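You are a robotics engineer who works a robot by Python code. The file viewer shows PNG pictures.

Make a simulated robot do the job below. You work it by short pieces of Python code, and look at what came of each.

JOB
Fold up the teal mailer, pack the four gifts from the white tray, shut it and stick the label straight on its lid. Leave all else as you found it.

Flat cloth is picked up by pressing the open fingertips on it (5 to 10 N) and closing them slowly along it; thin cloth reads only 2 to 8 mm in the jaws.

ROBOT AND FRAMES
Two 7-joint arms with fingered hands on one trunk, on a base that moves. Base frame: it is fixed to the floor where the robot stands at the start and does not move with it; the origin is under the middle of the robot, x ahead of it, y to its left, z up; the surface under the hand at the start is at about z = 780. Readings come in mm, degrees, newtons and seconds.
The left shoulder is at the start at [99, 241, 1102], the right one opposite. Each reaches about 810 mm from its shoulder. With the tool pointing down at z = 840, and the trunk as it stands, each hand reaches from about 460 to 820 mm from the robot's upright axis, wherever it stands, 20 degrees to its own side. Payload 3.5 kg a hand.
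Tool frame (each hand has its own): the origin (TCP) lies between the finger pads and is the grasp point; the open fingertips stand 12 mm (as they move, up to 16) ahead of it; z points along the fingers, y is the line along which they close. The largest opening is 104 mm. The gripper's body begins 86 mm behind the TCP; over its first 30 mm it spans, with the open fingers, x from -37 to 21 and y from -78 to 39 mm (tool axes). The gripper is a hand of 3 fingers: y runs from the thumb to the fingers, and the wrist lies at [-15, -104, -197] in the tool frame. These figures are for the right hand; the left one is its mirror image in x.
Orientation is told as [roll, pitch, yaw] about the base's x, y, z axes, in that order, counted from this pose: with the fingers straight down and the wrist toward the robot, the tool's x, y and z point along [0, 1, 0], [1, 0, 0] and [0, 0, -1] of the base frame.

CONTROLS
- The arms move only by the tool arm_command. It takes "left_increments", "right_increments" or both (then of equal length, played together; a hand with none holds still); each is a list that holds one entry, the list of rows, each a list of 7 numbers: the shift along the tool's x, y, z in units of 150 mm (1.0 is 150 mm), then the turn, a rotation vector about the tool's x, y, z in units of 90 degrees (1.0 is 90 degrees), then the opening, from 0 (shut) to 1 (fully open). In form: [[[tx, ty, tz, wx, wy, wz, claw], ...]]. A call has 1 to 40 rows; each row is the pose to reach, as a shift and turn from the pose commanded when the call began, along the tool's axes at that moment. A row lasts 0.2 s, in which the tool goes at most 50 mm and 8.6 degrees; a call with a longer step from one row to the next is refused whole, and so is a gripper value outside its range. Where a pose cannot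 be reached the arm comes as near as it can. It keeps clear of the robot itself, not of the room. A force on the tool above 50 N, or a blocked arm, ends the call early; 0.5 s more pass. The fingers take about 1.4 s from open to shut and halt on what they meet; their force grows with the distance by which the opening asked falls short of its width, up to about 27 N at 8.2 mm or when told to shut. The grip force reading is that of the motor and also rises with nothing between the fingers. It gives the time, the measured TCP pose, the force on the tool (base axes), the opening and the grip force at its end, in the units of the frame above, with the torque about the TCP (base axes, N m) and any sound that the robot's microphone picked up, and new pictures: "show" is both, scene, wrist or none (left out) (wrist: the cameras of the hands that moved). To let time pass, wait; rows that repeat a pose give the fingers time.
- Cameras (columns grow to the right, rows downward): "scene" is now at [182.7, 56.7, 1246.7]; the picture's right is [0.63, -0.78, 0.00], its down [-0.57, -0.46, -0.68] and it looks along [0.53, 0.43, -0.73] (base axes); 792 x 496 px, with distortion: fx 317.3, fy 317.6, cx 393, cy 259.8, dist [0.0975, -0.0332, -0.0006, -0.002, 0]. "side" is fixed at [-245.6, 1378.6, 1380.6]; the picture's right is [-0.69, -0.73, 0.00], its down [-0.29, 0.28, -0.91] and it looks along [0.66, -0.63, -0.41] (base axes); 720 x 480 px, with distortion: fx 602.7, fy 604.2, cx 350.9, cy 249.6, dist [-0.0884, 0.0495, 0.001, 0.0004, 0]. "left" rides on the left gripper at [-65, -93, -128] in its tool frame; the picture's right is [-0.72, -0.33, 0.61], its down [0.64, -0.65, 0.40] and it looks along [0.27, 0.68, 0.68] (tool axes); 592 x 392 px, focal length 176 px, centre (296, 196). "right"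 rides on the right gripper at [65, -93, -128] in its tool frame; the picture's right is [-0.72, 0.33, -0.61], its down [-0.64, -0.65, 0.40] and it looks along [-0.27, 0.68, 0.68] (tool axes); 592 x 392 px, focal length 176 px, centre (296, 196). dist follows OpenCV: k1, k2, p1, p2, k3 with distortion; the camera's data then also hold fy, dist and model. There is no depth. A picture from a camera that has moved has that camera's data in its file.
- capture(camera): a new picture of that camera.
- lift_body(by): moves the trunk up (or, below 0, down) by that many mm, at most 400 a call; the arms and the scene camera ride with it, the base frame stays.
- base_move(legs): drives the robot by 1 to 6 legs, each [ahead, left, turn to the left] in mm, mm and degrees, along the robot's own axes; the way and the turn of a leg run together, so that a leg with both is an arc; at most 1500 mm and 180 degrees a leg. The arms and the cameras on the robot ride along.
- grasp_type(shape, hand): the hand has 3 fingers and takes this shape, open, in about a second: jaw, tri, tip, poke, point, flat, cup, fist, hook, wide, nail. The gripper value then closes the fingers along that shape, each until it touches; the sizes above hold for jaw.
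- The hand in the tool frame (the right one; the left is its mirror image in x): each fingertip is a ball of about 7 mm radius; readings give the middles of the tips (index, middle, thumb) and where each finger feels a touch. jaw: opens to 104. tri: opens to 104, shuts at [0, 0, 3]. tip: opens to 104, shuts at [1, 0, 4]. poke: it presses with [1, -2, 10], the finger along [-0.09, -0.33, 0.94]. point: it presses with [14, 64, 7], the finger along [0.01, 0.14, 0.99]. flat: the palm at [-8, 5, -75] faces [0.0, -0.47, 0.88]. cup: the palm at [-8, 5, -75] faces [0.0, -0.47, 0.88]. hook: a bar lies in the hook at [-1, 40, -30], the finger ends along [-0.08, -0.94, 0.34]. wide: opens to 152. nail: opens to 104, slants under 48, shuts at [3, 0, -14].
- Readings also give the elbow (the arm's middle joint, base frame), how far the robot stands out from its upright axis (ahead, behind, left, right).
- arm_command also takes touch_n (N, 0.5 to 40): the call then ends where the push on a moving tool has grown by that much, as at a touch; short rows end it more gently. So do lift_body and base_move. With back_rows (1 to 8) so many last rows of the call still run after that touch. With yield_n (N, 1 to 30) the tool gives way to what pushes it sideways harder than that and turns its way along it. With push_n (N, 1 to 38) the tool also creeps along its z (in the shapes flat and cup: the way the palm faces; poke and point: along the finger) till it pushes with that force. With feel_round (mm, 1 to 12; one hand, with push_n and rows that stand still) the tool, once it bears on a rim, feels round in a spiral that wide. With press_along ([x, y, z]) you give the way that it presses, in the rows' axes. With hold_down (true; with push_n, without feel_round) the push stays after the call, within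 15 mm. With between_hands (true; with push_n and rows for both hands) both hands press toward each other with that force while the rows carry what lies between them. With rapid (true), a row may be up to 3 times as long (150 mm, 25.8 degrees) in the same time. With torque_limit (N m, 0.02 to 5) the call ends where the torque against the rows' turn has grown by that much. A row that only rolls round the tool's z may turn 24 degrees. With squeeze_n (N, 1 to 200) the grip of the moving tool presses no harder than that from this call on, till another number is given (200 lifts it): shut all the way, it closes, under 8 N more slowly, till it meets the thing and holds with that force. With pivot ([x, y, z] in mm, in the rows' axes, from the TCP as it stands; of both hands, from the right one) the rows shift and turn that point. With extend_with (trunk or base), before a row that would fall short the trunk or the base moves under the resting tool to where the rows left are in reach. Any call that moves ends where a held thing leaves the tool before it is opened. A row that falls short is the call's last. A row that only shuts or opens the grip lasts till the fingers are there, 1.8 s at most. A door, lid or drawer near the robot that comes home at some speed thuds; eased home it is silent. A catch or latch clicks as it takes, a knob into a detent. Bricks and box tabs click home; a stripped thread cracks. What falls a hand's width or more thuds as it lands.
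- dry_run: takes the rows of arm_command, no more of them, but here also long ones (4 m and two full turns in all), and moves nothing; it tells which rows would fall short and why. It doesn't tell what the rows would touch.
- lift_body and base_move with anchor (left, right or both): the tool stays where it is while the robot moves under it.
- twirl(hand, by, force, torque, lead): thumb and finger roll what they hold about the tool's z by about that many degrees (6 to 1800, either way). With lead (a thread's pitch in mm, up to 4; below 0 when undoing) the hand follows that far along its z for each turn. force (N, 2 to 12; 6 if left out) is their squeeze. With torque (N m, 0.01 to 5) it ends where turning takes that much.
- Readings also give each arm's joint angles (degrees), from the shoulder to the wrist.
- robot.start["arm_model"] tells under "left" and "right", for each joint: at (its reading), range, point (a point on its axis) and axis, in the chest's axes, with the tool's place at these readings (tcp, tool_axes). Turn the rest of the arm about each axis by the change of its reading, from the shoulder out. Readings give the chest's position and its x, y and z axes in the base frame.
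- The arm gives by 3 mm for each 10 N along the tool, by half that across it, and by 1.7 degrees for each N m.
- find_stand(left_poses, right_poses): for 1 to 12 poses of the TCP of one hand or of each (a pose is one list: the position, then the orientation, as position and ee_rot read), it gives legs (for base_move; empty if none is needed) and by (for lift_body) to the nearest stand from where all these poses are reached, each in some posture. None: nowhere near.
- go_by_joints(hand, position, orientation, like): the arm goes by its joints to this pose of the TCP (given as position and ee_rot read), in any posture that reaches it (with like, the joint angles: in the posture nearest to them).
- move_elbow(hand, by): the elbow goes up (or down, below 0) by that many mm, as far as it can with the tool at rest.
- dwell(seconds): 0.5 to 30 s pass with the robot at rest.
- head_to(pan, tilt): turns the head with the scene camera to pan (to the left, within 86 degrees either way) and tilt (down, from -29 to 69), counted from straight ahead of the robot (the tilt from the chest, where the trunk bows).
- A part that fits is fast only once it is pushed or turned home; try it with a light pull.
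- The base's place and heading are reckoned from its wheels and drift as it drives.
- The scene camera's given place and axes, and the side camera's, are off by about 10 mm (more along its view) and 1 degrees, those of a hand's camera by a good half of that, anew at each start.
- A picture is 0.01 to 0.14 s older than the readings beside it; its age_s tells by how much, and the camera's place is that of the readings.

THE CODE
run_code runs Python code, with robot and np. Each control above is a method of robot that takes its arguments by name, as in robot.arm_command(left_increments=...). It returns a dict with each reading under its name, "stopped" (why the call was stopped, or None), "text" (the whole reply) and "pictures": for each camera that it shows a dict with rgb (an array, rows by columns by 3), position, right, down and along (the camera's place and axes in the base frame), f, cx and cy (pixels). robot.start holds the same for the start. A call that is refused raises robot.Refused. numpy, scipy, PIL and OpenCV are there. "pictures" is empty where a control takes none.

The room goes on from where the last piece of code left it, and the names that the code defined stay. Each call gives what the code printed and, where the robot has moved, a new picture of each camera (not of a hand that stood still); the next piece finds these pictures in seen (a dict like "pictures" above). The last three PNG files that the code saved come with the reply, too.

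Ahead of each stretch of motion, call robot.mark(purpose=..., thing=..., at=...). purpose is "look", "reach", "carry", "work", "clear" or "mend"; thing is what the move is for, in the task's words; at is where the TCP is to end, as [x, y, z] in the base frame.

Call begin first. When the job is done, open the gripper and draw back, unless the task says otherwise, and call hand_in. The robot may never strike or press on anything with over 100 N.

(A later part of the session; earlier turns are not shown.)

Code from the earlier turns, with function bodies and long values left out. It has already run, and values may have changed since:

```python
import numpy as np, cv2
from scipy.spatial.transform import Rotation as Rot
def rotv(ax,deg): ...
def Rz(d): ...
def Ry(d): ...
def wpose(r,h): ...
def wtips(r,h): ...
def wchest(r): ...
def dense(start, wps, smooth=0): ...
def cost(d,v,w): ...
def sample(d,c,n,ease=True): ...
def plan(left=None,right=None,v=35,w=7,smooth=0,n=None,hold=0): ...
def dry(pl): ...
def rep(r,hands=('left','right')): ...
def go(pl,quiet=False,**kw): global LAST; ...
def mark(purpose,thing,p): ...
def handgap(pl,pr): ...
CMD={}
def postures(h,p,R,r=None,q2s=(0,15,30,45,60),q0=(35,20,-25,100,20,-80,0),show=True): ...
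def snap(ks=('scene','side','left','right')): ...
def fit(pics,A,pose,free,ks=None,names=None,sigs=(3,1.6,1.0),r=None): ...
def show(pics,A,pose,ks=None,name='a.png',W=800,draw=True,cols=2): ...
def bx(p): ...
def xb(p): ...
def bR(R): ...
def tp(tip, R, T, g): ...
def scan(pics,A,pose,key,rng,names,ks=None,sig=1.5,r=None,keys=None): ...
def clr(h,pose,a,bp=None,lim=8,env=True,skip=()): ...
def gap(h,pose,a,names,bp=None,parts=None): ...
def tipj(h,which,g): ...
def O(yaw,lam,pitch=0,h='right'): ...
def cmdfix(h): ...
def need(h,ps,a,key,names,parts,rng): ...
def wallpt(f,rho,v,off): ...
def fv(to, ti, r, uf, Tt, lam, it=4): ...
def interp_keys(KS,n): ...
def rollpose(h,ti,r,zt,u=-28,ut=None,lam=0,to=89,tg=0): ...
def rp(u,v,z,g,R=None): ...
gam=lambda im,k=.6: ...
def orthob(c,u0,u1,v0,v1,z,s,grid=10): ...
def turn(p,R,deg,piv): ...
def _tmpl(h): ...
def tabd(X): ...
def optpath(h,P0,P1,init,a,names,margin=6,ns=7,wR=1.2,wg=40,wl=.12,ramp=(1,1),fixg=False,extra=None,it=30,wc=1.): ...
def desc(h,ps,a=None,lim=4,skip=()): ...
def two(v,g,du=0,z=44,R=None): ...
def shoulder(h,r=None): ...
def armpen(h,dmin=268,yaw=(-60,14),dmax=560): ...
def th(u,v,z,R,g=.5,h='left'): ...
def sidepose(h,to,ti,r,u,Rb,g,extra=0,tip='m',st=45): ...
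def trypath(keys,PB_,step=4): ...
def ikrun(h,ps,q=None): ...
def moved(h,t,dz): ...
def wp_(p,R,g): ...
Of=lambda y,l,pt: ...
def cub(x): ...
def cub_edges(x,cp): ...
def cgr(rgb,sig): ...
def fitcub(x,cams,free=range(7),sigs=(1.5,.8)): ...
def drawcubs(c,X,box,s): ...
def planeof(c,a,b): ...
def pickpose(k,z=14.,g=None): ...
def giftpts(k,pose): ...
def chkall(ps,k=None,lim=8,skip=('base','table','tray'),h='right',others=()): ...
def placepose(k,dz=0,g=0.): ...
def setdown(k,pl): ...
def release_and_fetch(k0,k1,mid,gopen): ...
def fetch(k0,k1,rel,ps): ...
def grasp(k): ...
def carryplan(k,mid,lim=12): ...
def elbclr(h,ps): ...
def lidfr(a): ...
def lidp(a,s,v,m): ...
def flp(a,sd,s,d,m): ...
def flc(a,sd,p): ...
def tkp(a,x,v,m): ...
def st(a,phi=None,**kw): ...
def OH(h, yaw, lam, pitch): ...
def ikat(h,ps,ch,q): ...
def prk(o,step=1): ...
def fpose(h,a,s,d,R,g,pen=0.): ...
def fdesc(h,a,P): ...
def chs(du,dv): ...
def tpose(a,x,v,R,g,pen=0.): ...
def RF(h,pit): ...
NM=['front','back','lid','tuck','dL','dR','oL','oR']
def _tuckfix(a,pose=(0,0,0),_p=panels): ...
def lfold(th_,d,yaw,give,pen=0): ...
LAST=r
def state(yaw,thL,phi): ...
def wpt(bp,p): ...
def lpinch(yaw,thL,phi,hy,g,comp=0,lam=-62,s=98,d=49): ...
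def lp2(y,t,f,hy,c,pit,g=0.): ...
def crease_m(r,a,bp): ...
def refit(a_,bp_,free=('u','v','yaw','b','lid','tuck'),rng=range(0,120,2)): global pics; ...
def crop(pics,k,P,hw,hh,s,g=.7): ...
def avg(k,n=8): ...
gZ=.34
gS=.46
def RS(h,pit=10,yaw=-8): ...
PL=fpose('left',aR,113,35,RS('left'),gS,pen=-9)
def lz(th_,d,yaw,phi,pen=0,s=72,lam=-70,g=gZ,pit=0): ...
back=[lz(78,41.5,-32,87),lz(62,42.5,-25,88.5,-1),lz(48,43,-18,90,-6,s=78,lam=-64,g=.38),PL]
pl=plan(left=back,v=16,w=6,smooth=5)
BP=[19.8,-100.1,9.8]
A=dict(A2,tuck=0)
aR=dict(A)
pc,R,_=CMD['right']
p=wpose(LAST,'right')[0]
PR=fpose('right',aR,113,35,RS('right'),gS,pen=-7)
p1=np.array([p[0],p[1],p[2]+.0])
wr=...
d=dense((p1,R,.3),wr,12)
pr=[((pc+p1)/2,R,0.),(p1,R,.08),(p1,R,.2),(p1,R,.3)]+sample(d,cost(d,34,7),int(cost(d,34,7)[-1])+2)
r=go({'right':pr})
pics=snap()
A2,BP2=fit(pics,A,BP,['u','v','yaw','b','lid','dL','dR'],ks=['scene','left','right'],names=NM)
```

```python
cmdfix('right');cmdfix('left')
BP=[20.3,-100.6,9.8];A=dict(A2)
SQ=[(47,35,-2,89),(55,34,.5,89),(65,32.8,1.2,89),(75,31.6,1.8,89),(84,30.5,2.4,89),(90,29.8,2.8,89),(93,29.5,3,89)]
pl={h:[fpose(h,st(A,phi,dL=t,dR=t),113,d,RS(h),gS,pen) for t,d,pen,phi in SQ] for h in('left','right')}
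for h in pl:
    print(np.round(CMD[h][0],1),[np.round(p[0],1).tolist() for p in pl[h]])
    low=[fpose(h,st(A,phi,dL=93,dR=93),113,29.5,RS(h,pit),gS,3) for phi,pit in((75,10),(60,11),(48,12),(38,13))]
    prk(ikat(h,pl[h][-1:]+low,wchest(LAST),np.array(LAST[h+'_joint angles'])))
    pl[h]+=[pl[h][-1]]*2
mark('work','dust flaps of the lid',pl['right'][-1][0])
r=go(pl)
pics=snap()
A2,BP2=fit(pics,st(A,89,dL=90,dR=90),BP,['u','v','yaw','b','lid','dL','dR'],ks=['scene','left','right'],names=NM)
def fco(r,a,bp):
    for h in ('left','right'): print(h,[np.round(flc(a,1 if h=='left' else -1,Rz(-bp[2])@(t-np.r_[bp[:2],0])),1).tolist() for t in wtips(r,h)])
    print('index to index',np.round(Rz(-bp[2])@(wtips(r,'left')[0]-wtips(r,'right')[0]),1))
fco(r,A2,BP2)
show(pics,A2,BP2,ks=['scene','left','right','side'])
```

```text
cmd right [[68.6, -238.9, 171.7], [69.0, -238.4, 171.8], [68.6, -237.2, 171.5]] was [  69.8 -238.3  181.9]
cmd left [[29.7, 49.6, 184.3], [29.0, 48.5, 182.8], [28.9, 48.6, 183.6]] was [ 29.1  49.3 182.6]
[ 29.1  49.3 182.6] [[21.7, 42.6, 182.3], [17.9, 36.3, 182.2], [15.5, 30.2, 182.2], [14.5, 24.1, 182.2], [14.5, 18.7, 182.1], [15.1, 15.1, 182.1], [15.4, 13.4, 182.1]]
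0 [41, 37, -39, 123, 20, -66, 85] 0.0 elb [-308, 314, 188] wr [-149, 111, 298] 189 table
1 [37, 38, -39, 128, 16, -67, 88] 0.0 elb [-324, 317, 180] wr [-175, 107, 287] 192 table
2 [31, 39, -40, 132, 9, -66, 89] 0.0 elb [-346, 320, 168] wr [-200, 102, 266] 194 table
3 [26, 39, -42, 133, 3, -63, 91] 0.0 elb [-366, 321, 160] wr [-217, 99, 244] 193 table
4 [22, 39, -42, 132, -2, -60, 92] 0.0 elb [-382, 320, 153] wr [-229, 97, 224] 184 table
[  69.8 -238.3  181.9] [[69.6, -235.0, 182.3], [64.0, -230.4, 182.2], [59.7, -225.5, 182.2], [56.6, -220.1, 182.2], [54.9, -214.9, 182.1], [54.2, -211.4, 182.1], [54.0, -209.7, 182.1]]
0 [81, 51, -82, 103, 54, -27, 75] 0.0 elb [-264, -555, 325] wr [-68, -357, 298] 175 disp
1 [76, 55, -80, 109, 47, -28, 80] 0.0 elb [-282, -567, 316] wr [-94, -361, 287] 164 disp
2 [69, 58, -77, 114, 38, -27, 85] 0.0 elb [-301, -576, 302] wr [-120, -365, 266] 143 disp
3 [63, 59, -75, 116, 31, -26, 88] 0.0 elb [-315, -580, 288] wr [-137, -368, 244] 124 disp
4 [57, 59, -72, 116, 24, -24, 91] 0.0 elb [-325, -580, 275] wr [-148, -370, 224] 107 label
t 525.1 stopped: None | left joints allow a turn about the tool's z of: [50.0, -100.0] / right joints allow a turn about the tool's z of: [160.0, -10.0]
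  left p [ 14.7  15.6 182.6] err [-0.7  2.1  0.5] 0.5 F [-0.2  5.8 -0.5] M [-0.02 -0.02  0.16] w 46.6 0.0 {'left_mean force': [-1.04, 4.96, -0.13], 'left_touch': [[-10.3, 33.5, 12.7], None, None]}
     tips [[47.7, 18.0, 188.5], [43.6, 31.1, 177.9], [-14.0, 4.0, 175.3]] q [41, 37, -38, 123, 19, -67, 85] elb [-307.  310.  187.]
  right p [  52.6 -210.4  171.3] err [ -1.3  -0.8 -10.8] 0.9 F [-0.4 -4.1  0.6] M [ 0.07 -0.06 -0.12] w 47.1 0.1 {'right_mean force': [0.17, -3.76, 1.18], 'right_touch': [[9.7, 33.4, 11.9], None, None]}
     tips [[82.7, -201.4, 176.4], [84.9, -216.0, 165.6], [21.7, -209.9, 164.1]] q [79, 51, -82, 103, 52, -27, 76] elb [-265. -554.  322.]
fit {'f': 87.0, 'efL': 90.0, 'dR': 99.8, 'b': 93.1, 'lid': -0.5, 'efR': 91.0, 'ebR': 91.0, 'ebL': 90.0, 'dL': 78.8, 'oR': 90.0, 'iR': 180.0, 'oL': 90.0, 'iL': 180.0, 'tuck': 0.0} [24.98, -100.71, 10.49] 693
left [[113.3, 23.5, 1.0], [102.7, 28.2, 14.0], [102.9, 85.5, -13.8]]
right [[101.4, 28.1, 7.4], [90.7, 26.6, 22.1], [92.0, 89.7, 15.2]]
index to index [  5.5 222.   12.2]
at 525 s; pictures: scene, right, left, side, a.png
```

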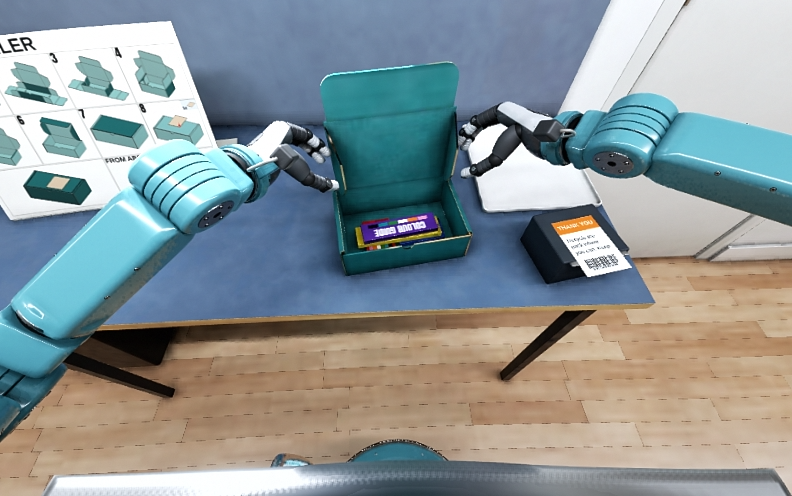

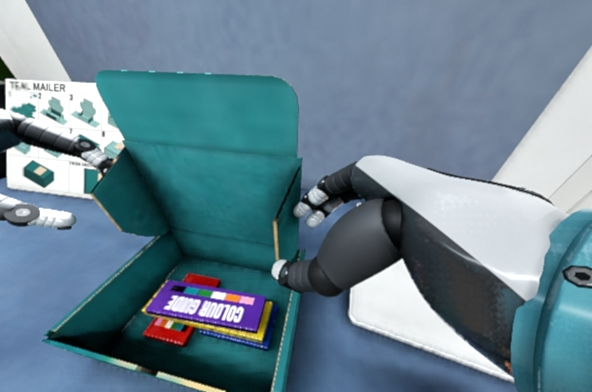

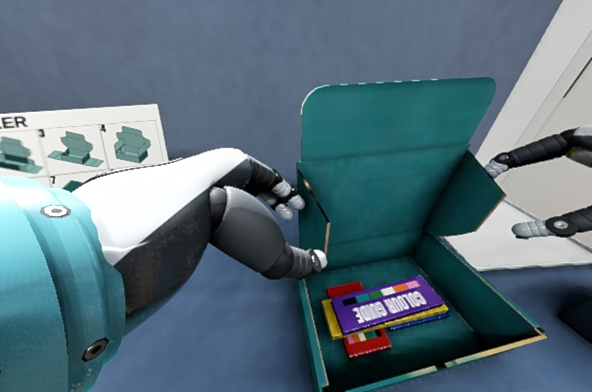

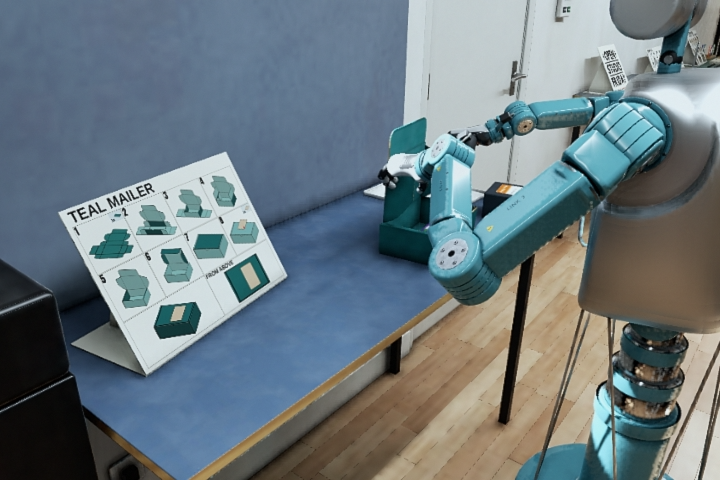

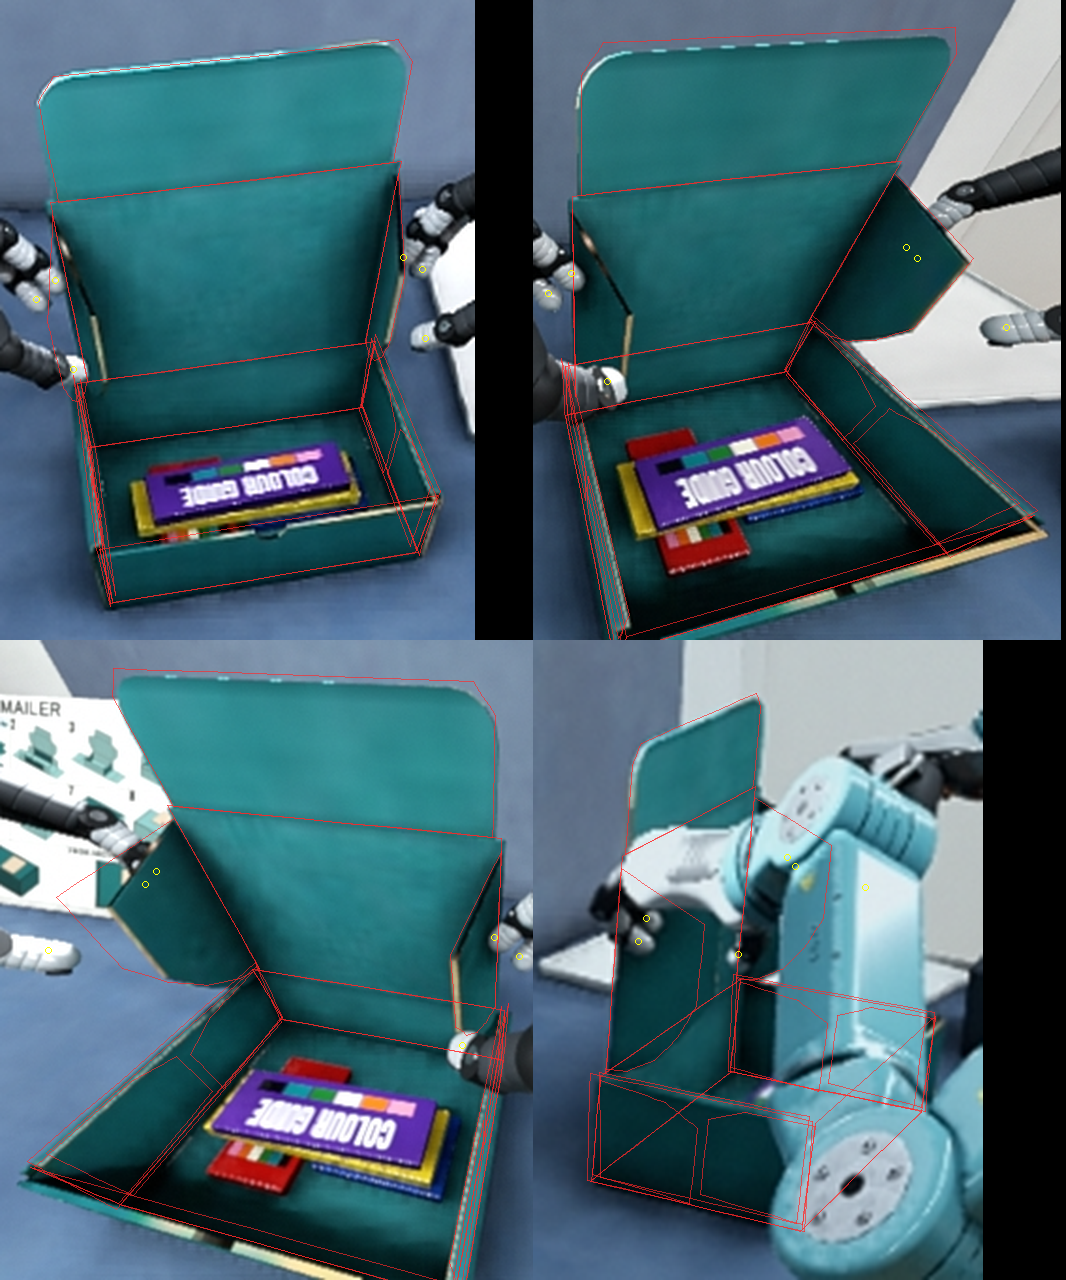

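```python
for h in('left','right'): CMD[h]=(cmdfix(h),)+tuple(CMD[h][1:])
A2,BP2=fit(pics,st(A,88,dL=105,dR=100),BP,['u','v','yaw','lid','dL','dR'],ks=['scene','left','right'],names=NM);fco(r,A2,BP2)
A=dict(A2);BP=list(BP2);phi0=180-A['b']-A['lid'];print(phi0)
H0=bx(lidfr(A)[0]);ax=Rz(BP[2])@np.array([0,1,0.]);C0={h:CMD[h] for h in CMD}
def lowp(h,phi,bias=0,dp=0,out=0):
    p,R,g=C0[h];T=tipj(h,'i',g)+np.array([0,0,6.]);t=p+R@T;v=t-H0;va=ax*(v@ax);vr=v-va
    vr=rotv(ax,phi-phi0)@vr;vr*=1-bias/np.linalg.norm(vr);R2=rotv(ax,-dp)@R
    return (H0+va+vr+ax*out*(1 if h=='left' else -1)-R2@T,R2,g)
ph=[phi0-2.5,81,76,71,66,62,60]
pl={h:[lowp(h,f,min(2,(phi0-f)/4)) for f in ph] for h in('left','right')}
for h in pl:
    print(h,np.round(xb(pl[h][-1][0])),clr(h,pl[h][-1],st(A,60),lim=12),clr(h,lowp(h,38,2),st(A,38),lim=14));pl[h]+=[pl[h][-1]]*2
mark('work','lid of the mailer',pl['right'][-1][0])
r=go(pl)
pics=snap();a_=dict(A);a_['lid']=scan(pics,A,BP,'lid',range(0,50,2),['lid','tuck','dL','dR'],ks=['scene','left','right','side'])
A2,BP2=fit(pics,a_,BP,['u','v','yaw','b','lid','dL','dR','tuck'],ks=['scene','left','right','side'],names=NM);fco(r,A2,BP2)
show(pics,A2,BP2,ks=['scene','left','right','side'])
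```

```text
cmd left [[13.1, 13.4, 183.1], [15.3, 12.5, 182.8], [15.0, 13.1, 182.6]] was [ 15.4  13.4 182.1]
cmd right [[53.8, -209.8, 171.9], [52.9, -209.6, 171.8], [52.5, -208.3, 171.5]] was [  54.  -209.7  182.1]
fit {'f': 87.0, 'efL': 90.0, 'dR': 98.9, 'b': 88.9, 'lid': 5.3, 'efR': 91.0, 'ebR': 91.0, 'ebL': 90.0, 'dL': 104.6, 'oR': 90.0, 'iR': 180.0, 'oL': 90.0, 'iL': 180.0, 'tuck': 0.0} [23.44, -100.04, 9.76] 722
left [[114.2, 23.1, 11.4], [103.7, 22.2, 25.3], [105.6, 85.8, 24.3]]
right [[102.3, 28.0, 7.3], [91.6, 26.8, 22.1], [94.6, 89.9, 15.0]]
index to index [  2.7 222.1  12.2]
85.8
left [-32. 113. 155.] {'finger/dL': 1.2} {'finger/lid': 11.1, 'finger/dL': 0.8}
right [ -27. -113.  146.] {'finger/dR': -1.5} {'finger/lid': 11.1, 'finger/dR': -1.7}
t 527.5 stopped: None | left joints allow a turn about the tool's z of: [340.0, -90.0] / right joints allow a turn about the tool's z of: [150.0, -360.0]
  left p [-25.8   6.1 156.2] err [1.7 0.3 0.7] 0.1 F [-0.8 -0.2  0.5] M [-0.01 -0.01  0.04] w 46.6 0.1 {'left_mean force': [-0.2, 1.0, 0.39], 'left_touch': [[-9.7, 32.8, 12.0], None, None]}
     tips [[5.3, 8.1, 163.1], [3.2, 21.5, 151.5], [-54.5, -5.2, 148.8]] q [33, 39, -40, 130, 12, -66, 89] elb [-336.  317.  174.]
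  right p [  16.4 -216.8  145.1] err [ 0.4 -1.1 -0.6] 0.7 F [ 0.3 -0.5  1.3] M [-0.01  0.01 -0.07] w 48.3 0.1 {'right_mean force': [0.55, -0.89, 0.36], 'right_touch': [[10.2, 32.1, 12.4], None, None]}
     tips [[46.7, -208.7, 151.3], [48.6, -222.2, 139.3], [-14.6, -216.4, 138.0]] q [71, 55, -79, 110, 42, -27, 83] elb [-289. -567.  305.]
scan lid [(8.0, 292), (48.0, 124), (38.0, 102)]
fit {'f': 87.0, 'efL': 90.0, 'dR': 97.3, 'b': 81.9, 'lid': 18.4, 'efR': 91.0, 'ebR': 91.0, 'ebL': 90.0, 'dL': 96.7, 'oR': 90.0, 'iR': 180.0, 'oL': 90.0, 'iL': 180.0, 'tuck': -7.1} [20.36, -102.11, 10.54] 1053
left [[100.4, 63.4, 11.6], [89.0, 63.5, 25.3], [97.4, 126.1, 16.8]]
right [[88.6, 64.6, 10.9], [77.0, 65.5, 24.7], [86.6, 127.6, 15.3]]
index to index [ -1.  220.7  11.8]
at 527 s; pictures: scene, right, left, side, a.png
```

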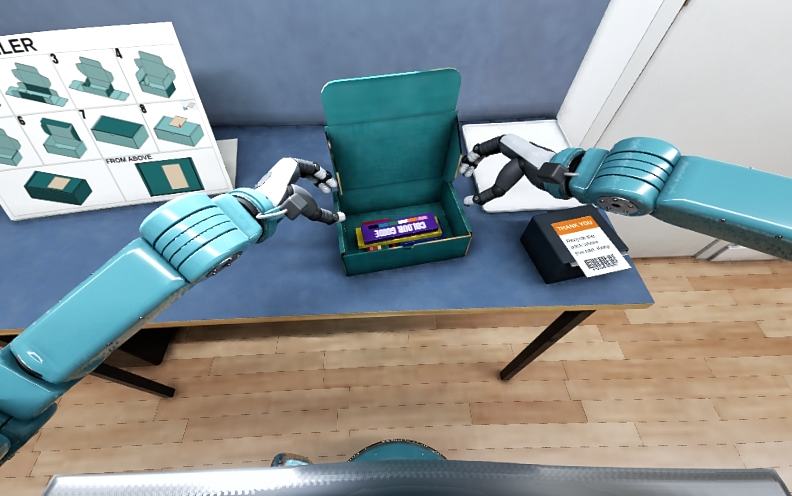

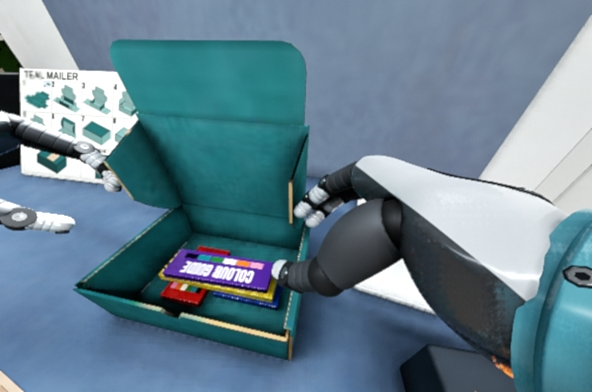

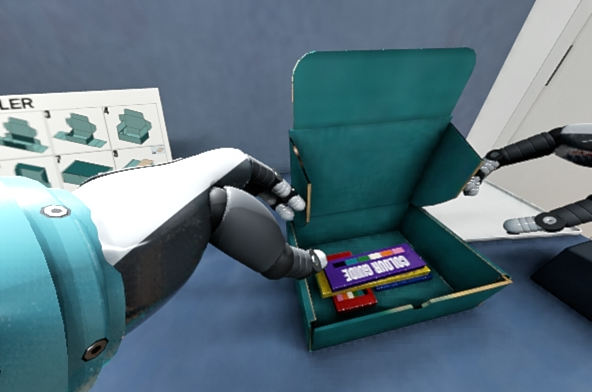

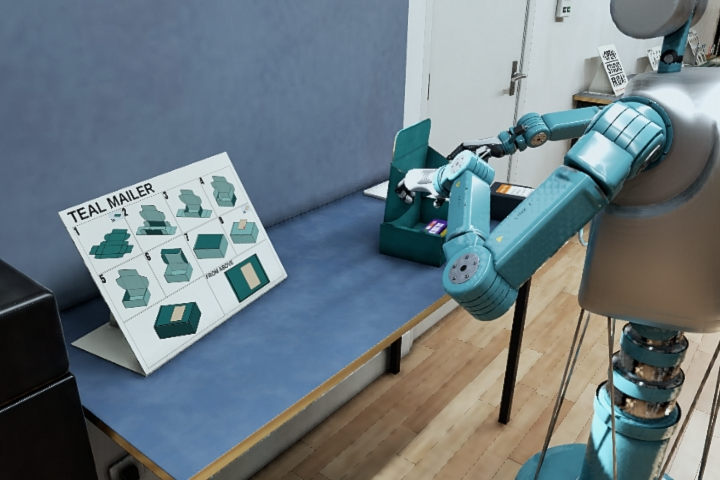

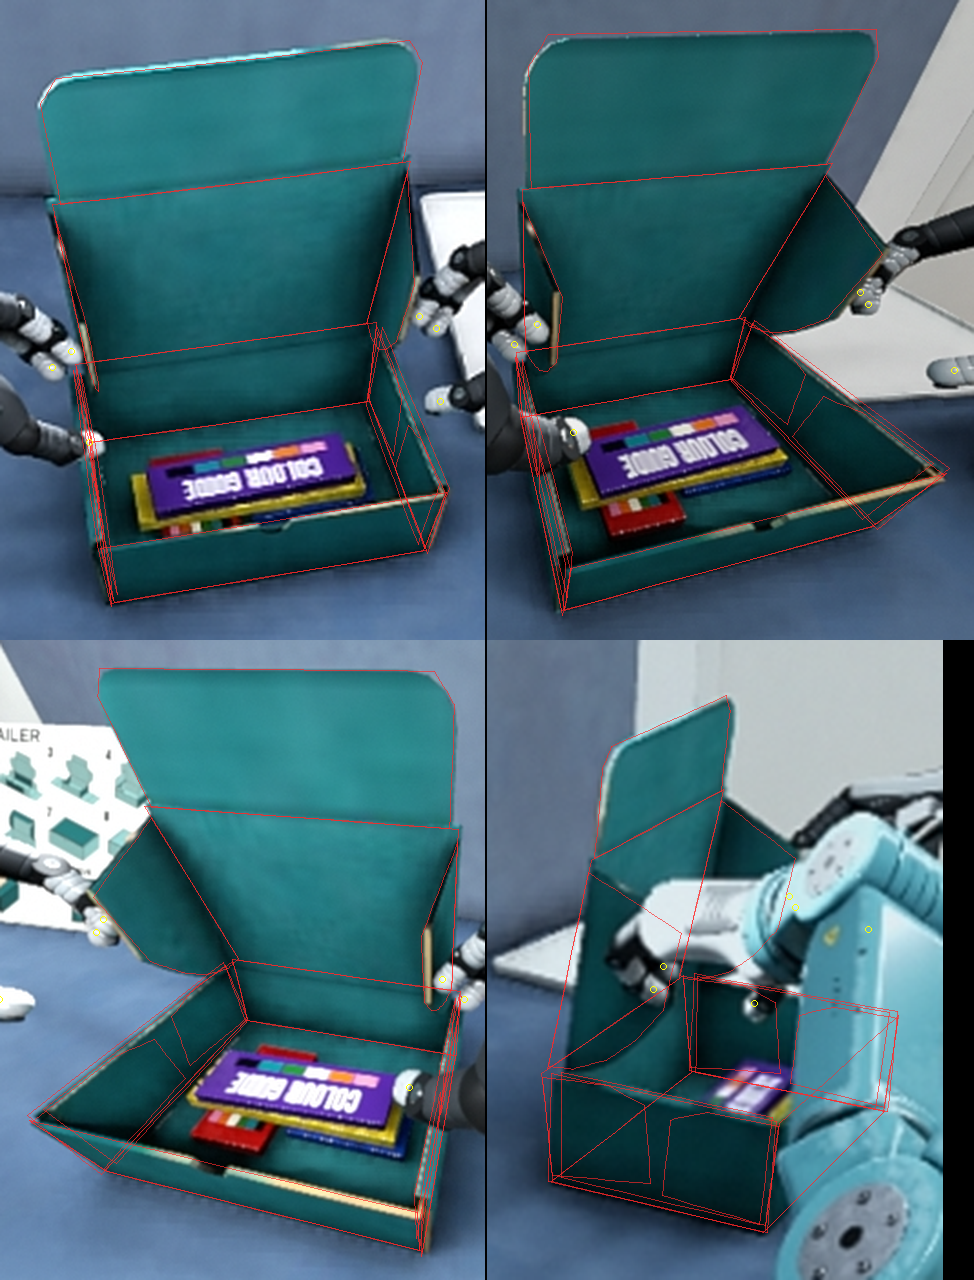

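```python
A2,BP2=fit(pics,st(dict(A,b=88,tuck=0,dL=96,dR=96),82),[21,-101,10.2],['u','v','yaw','lid','dL','dR'],ks=['scene','left','right','side'],names=NM);fco(r,A2,BP2)
Anow=dict(A2);BP=list(BP2);A=dict(A2)
NAIL=9.5
def lg(h,a,s,d,R,g,pen=0.):
    sd=1 if h=='left' else -1
    return tp(flp(a,sd,s,d,1.25+NAIL-pen),R,tipj(h,'t',g),g)
def lco(h,a,P):
    H,S_,N=lidfr(a);sd=1 if h=='left' else -1;o={}
    for t in 'im':
        x=xb(P[0]+P[1]@tipj(h,t,P[2]));o[t]=np.round([(x-H)@S_,x[1]*sd,-(x-H)@N],1).tolist()
    o['t']=np.round(flc(a,sd,xb(P[0]+P[1]@tipj(h,'t',P[2]))),1).tolist();return o
def lgrip(h,a,sf,R,g,m=8.25,pen=0.):
    # index behind the lid at s=sf, thumb on the flap's outer face
    sd=1 if h=='left' else -1;P=tp(lidp(a,sf,100*sd,m),R,tipj(h,'i',g),g)
    for i in range(3):
        e=flc(a,sd,xb(P[0]+P[1]@tipj(h,'t',g)))[2]-(1.25+NAIL-pen);P=(P[0]-Rz(BP[2])@np.array([0,sd*e,0]),P[1],g)
    return P
for yaw,lam,g in((14,-50,.46),(16,-50,.38)):
  for phi,pit in((86,8),(70,16),(52,26),(35,34)):
    a=st(A,phi,dL=94,dR=94)
    for h in('left','right'):
        R=Ry(-pit)@OH(h,yaw,lam,0);P=lgrip(h,a,98,R,g);k=ikat(h,[P],wchest(LAST),np.array(LAST[h+'_joint angles']))[0]
        print(phi,h,lco(h,a,P),clr(h,P,a,lim=6),np.round(k[0]).astype(int).tolist(),round(k[1],1),round(k[4][0]))
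```

```text
fit {'f': 87.0, 'efL': 90.0, 'dR': 97.5, 'b': 88.0, 'lid': 8.7, 'efR': 91.0, 'ebR': 91.0, 'ebL': 90.0, 'dL': 97.7, 'oR': 90.0, 'iR': 180.0, 'oL': 90.0, 'iL': 180.0, 'tuck': 0.0} [20.26, -101.67, 10.56] 1049
left [[94.6, 61.6, 12.1], [83.0, 60.7, 25.6], [87.6, 123.8, 18.3]]
right [[82.7, 62.1, 11.2], [71.0, 62.3, 25.0], [76.7, 124.8, 15.8]]
index to index [ -0.9 220.7  11.8]
86 left {'i': [98.0, 94.5, 8.3], 'm': [84.9, 104.7, 11.7], 't': [89.9, 50.7, 10.8]} {'finger/lid': -0.0, 'thumb/dL': 2.1, 'finger/dL': 3.7} [44, 36, -32, 99, 63, -48, 41] 0.0 181
86 right {'i': [98.0, 94.5, 8.3], 'm': [84.9, 104.7, 11.7], 't': [89.9, 50.7, 10.8]} {'finger/lid': -0.0, 'thumb/dR': 2.1, 'finger/dR': 3.7} [65, 28, -43, 62, 101, -58, -5] 0.0 139
70 left {'i': [98.0, 94.4, 8.2], 'm': [84.5, 104.7, 9.9], 't': [98.2, 51.2, 10.8]} {'finger/lid': -0.1, 'thumb/dL': 2.1, 'finger/dL': 1.9} [46, 47, -46, 108, 53, -31, 54] 0.0 195
70 right {'i': [98.0, 94.4, 8.3], 'm': [84.5, 104.7, 9.9], 't': [98.2, 51.2, 10.8]} {'finger/lid': -0.1, 'thumb/dR': 2.1, 'finger/dR': 1.9} [57, 34, -42, 75, 103, -50, -8] 0.1 121
52 left {'i': [98.0, 94.5, 8.3], 'm': [84.4, 104.7, 8.0], 't': [106.6, 50.6, 10.8]} {'finger/lid': -0.2, 'thumb/dL': 2.1, 'finger/dL': 0.1} [43, 51, -54, 114, 23, -21, 74] 0.0 172
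52 right {'i': [98.0, 94.5, 8.3], 'm': [84.4, 104.7, 8.0], 't': [106.6, 50.6, 10.8]} {'finger/lid': -0.2, 'thumb/dR': 2.1, 'finger/dR': 0.1} [90, 47, -110, 84, 20, 23, 98] 0.0 96
35 left {'i': [98.0, 94.6, 8.3], 'm': [84.6, 104.9, 5.8], 't': [115.8, 48.5, 10.8]} {'finger/lid': -2.4, 'thumb/dL': 2.1, 'finger/dL': -2.0} [30, 48, -47, 115, 4, -16, 78] 0.0 134
35 right {'i': [98.0, 94.6, 8.3], 'm': [84.6, 104.9, 5.8], 't': [115.8, 48.5, 10.8]} {'finger/lid': -2.4, 'thumb/dR': 2.1, 'finger/dR': -2.0} [77, 51, -97, 87, 21, 23, 83] 0.0 58
86 left {'i': [98.0, 95.3, 8.3], 'm': [84.9, 105.4, 12.1], 't': [90.5, 41.9, 10.8]} {'finger/lid': -0.0, 'thumb/dL': 2.1, 'finger/dL': 4.0} [44, 33, -29, 96, 66, -51, 35] 0.0 176
86 right {'i': [98.0, 95.3, 8.3], 'm': [84.9, 105.4, 12.1], 't': [90.5, 41.9, 10.8]} {'finger/lid': -0.0, 'thumb/dR': 2.1, 'finger/dR': 4.0} [67, 25, -42, 57, 102, -61, -8] 0.1 142
70 left {'i': [98.0, 95.3, 8.2], 'm': [84.5, 105.4, 10.2], 't': [97.6, 42.5, 10.8]} {'finger/lid': -0.1, 'thumb/dL': 2.1, 'finger/dL': 2.1} [44, 44, -41, 105, 60, -35, 44] 0.0 191
70 right {'i': [98.0, 95.3, 8.3], 'm': [84.5, 105.4, 10.2], 't': [97.6, 42.5, 10.8]} {'finger/lid': -0.1, 'thumb/dR': 2.1, 'finger/dR': 2.1} [58, 32, -41, 71, 103, -53, -11] 0.0 123
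52 left {'i': [98.0, 95.3, 8.3], 'm': [84.3, 105.4, 8.3], 't': [104.8, 42.0, 10.8]} {'finger/lid': -0.1, 'thumb/dL': 2.1, 'finger/dL': 0.3} [47, 53, -58, 112, 28, -19, 72] 0.0 177
52 right {'i': [98.0, 95.3, 8.3], 'm': [84.3, 105.4, 8.3], 't': [104.8, 42.0, 10.8]} {'finger/lid': -0.1, 'thumb/dR': 2.1, 'finger/dR': 0.3} [92, 45, -112, 81, 18, 26, 101] 0.0 101
35 left {'i': [98.0, 95.4, 8.3], 'm': [84.5, 105.5, 6.2], 't': [112.7, 40.3, 10.8]} {'finger/lid': -2.0, 'thumb/dL': 2.1, 'finger/dL': -1.9} [34, 50, -51, 114, 8, -15, 77] 0.0 140
35 right {'i': [98.0, 95.4, 8.3], 'm': [84.5, 105.5, 6.2], 't': [112.7, 40.3, 10.8]} {'finger/lid': -2.0, 'thumb/dR': 2.1, 'finger/dR': -1.9} [79, 50, -100, 85, 19, 25, 86] 0.0 64
at 527 s; pictures: none, as the robot has not moved
```

```python
gL=.42
def RG(h,pit,yaw=14,lam=-50): return Ry(-pit)@OH(h,yaw,lam,0)
aR=st(A,87,dL=54,dR=52);pl={}
for h in('left','right'):
    sd=1 if h=='left' else -1;p,R,g=CMD[h];V=Rz(BP[2])@np.array([0,sd,0.]);U=Rz(BP[2])@np.array([1,0,0.])
    PRE=lg(h,aR,92,48,RG(h,6),gL,pen=-9)
    Rm=R@Rot.from_rotvec(.25*Rot.from_matrix(R.T@PRE[1]).as_rotvec()).as_matrix();Rn=R@Rot.from_rotvec(.75*Rot.from_matrix(R.T@PRE[1]).as_rotvec()).as_matrix()
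    m1=p+V*52+U*16;m1[2]=165;m2=PRE[0]+V*19-U*18
    pl[h]=[(m1,Rm,g),(m2,Rn,g),PRE];print(h,np.round(xb(p)),np.round(xb(m1)),np.round(xb(m2)),np.round(xb(PRE[0])))
pl=plan(left=pl['left'],right=pl['right'],v=20,w=6,smooth=10)
for h in pl:
    for P in pl[h][2:]: print(h,np.round(xb(P[0])),round(P[2],2),clr(h,P,aR,lim=12),clr(h,P,st(aR,dL=47,dR=45),lim=4))
    prk(ikat(h,pl[h],wchest(LAST),np.array(LAST[h+'_joint angles'])),4)
dry(pl)
for q2 in (10,20,30):
    q=postures('right',pl['right'][-1][0],pl['right'][-1][1],q2s=(q2,),q0=(45,20,-20,70,85,-70,10))[0]
    ps=[lgrip('right',st(A,phi,dL=94,dR=94),94,RG('right',pit),gL) for phi,pit in((86,6),(70,13),(52,21),(35,28))]
    prk(ikat('right',ps,wchest(LAST),q))
```

```text
left [-27. 114. 155.] [-11. 166. 165.] [ 58. 165. 172.] [ 76. 146. 172.]
right [ -25. -111.  146.] [  -9. -163.  165.] [  59. -166.  172.] [  77. -147.  172.]
left [-13. 157. 163.] 0.46 {'finger/dL': -2.6} {'finger/dL': -1.1}
left [  2. 166. 166.] 0.46 {'finger/dL': 9.8} {'finger/dL': 1.9}
left [ 20. 166. 168.] 0.46 {} {}
left [ 37. 165. 170.] 0.46 {} {}
left [ 55. 163. 171.] 0.46 {'thumb/dL': 10.9} {}
left [ 70. 152. 172.] 0.43 {'thumb/dL': 11.6} {}
left [ 76. 146. 172.] 0.42 {'thumb/dL': 11.1} {}
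0 [33, 41, -39, 130, 15, -63, 88] 0.0 elb [-344, 331, 181] wr [-188, 117, 273] 200 table
4 [40, 53, -38, 117, 44, -43, 72] 0.0 elb [-341, 376, 234] wr [-131, 197, 282] 220 table
8 [52, 44, -42, 92, 79, -42, 35] 0.0 elb [-287, 342, 239] wr [-38, 220, 280] 208 table
right [ -12. -154.  161.] 0.46 {'finger/dR': -6.6} {'finger/dR': -1.9}
right [   2. -163.  166.] 0.46 {'finger/dR': 5.8} {'finger/dR': -2.0}
right [  21. -164.  168.] 0.46 {} {}
right [  38. -165.  170.] 0.46 {} {}
right [  57. -163.  171.] 0.46 {'thumb/dR': 9.5} {'thumb/dR': 3.0}
right [  71. -153.  172.] 0.43 {'thumb/dR': 11.2} {}
right [  77. -147.  172.] 0.42 {'thumb/dR': 11.0} {}
0 [74, 56, -82, 108, 48, -23, 78] 0.0 elb [-291, -572, 313] wr [-98, -374, 265] 141 disp
4 [74, 50, -72, 83, 111, -32, 10] 0.0 elb [-267, -551, 307] wr [-15, -432, 282] 158 disp
8 [79, 26, -63, 40, 125, -60, -19] 0.0 elb [-195, -446, 306] wr [83, -424, 280] 160 disp
DRY 9 rows: every row is in reach
left fingertips at the last pose, as now bent (base frame): [[677.0, 436.0, 956.0], [678.0, 447.0, 944.0], [615.0, 438.0, 946.0]]
right fingertips at the last pose, as now bent (base frame): [[753.0, 182.0, 956.0], [760.0, 173.0, 942.0], [702.0, 147.0, 946.0]]
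[ 68  10  -2  40  67 -80 -17] err 0.0 elbow [-194. -388.  263.]
0 [58, 8, -3, 59, 65, -81, -7] 0.0 elb [-220, -378, 216] wr [54, -391, 274] 112 label
1 [49, 9, -1, 72, 67, -79, -9] 0.0 elb [-252, -383, 179] wr [16, -398, 258] 89 label
2 [39, 9, 2, 82, 70, -77, -16] 0.0 elb [-288, -383, 148] wr [-21, -405, 229] 70 label
3 [32, 8, 5, 86, 73, -74, -25] 0.0 elb [-320, -379, 127] wr [-50, -410, 195] 51 label
[ 72  20 -34  40  97 -69 -15] err 0.0 elbow [-197. -425.  279.]
0 [63, 23, -35, 59, 94, -64, -3] 0.0 elb [-220, -441, 245] wr [54, -391, 274] 133 label
1 [55, 28, -33, 72, 94, -58, -5] 0.0 elb [-252, -465, 217] wr [16, -398, 258] 115 label
2 [45, 31, -29, 82, 95, -52, -12] 0.0 elb [-288, -480, 190] wr [-21, -405, 229] 93 label
3 [37, 31, -24, 86, 98, -48, -23] 0.0 elb [-319, -482, 168] wr [-50, -410, 195] 66 label
[ 88  28 -90  40 151 -54 -26] err 0.0 elbow [-190. -452.  335.]
0 [88, 34, -93, 59, 149, -42, -20] 0.0 elb [-204, -481, 337] wr [54, -391, 274] 153 disp
1 [83, 42, -90, 72, 148, -33, -26] 0.0 elb [-229, -515, 325] wr [16, -398, 258] 134 disp
2 [74, 47, -83, 82, 149, -26, -37] 0.0 elb [-257, -538, 300] wr [-21, -405, 229] 105 disp
3 [63, 49, -73, 86, 151, -24, -51] 0.0 elb [-284, -546, 268] wr [-50, -410, 195] 71 disp
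at 527 s; pictures: scene, side
```

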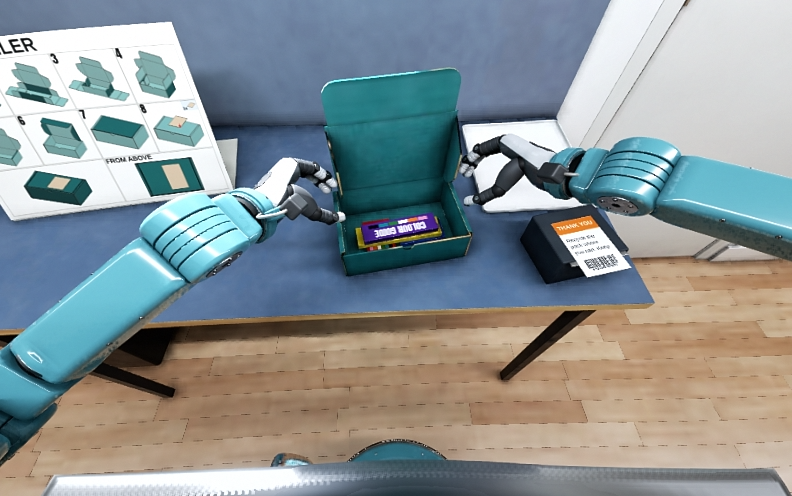

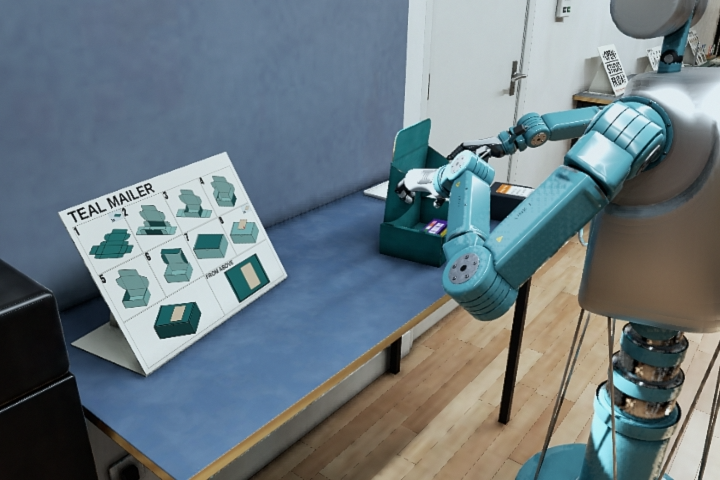

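```python
wp={}
for h in('left','right'):
    sd=1 if h=='left' else -1;p,R,g=CMD[h];V=Rz(BP[2])@np.array([0,sd,0.]);U=Rz(BP[2])@np.array([1,0,0.])
    PRE=lg(h,aR,92,48,RG(h,6),gL,pen=-8)
    Rm=R@Rot.from_rotvec(.25*Rot.from_matrix(R.T@PRE[1]).as_rotvec()).as_matrix();Rn=R@Rot.from_rotvec(.75*Rot.from_matrix(R.T@PRE[1]).as_rotvec()).as_matrix()
    m1=p+V*56+U*14;m1[2]=165;m2=PRE[0]+V*23-U*18
    wp[h]=[(m1,Rm,g),(m2,Rn,gL),PRE]
pl=plan(left=wp['left'],right=wp['right'],v=19,w=6,smooth=10)
mark('mend','dust flaps and lid',pl['right'][-1][0])
r=go(pl)
pics=snap()
A2,BP2=fit(pics,aR,BP,['u','v','yaw','lid','dL','dR'],ks=['scene','left','right','side'],names=NM);fco(r,A2,BP2)
show(pics,A2,BP2,ks=['scene','left','right','side'])
```

```text
t 530.7 stopped: None | left joints allow a turn about the tool's z of: [80.0, -130.0] / right joints allow a turn about the tool's z of: [80.0, -10.0]
  left p [ 68.   53.9 172.7] err [ 0.7 -0.8  1.2] 0.1 F [0.2 0.4 0.1] M [ 0.03 -0.01 -0.01] w 43.6 0.0 
     tips [[96.4, 45.5, 177.0], [97.9, 56.3, 165.8], [38.4, 53.6, 167.2]] q [55, 46, -45, 92, 80, -40, 36] elb [-283.  344.  247.]
  right p [ 120.3 -232.   172. ] err [-1.9 -0.8  0.4] 0.7 F [-0.2  0.3  0.7] M [0.03 0.02 0.02] w 44.3 0.1 
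     tips [[143.6, -214.2, 176.1], [149.3, -223.3, 163.9], [92.6, -241.9, 167.3]] q [82, 28, -72, 41, 132, -57, -19] elb [-196. -451.  315.]
fit {'f': 87.0, 'efL': 90.0, 'dR': 54.6, 'b': 88.0, 'lid': 5.8, 'efR': 91.0, 'ebR': 91.0, 'ebL': 90.0, 'dL': 51.6, 'oR': 90.0, 'iR': 180.0, 'oL': 90.0, 'iL': 180.0, 'tuck': 0.0} [20.22, -103.04, 10.46] 875
left [[98.8, -7.7, 38.3], [87.4, -3.4, 48.0], [92.7, 47.8, 17.9]]
right [[97.9, -9.4, 37.0], [85.5, -6.2, 46.9], [92.8, 46.4, 19.4]]
index to index [  0.7 264.    0.9]
at 531 s; pictures: scene, right, left, side, a.png
```

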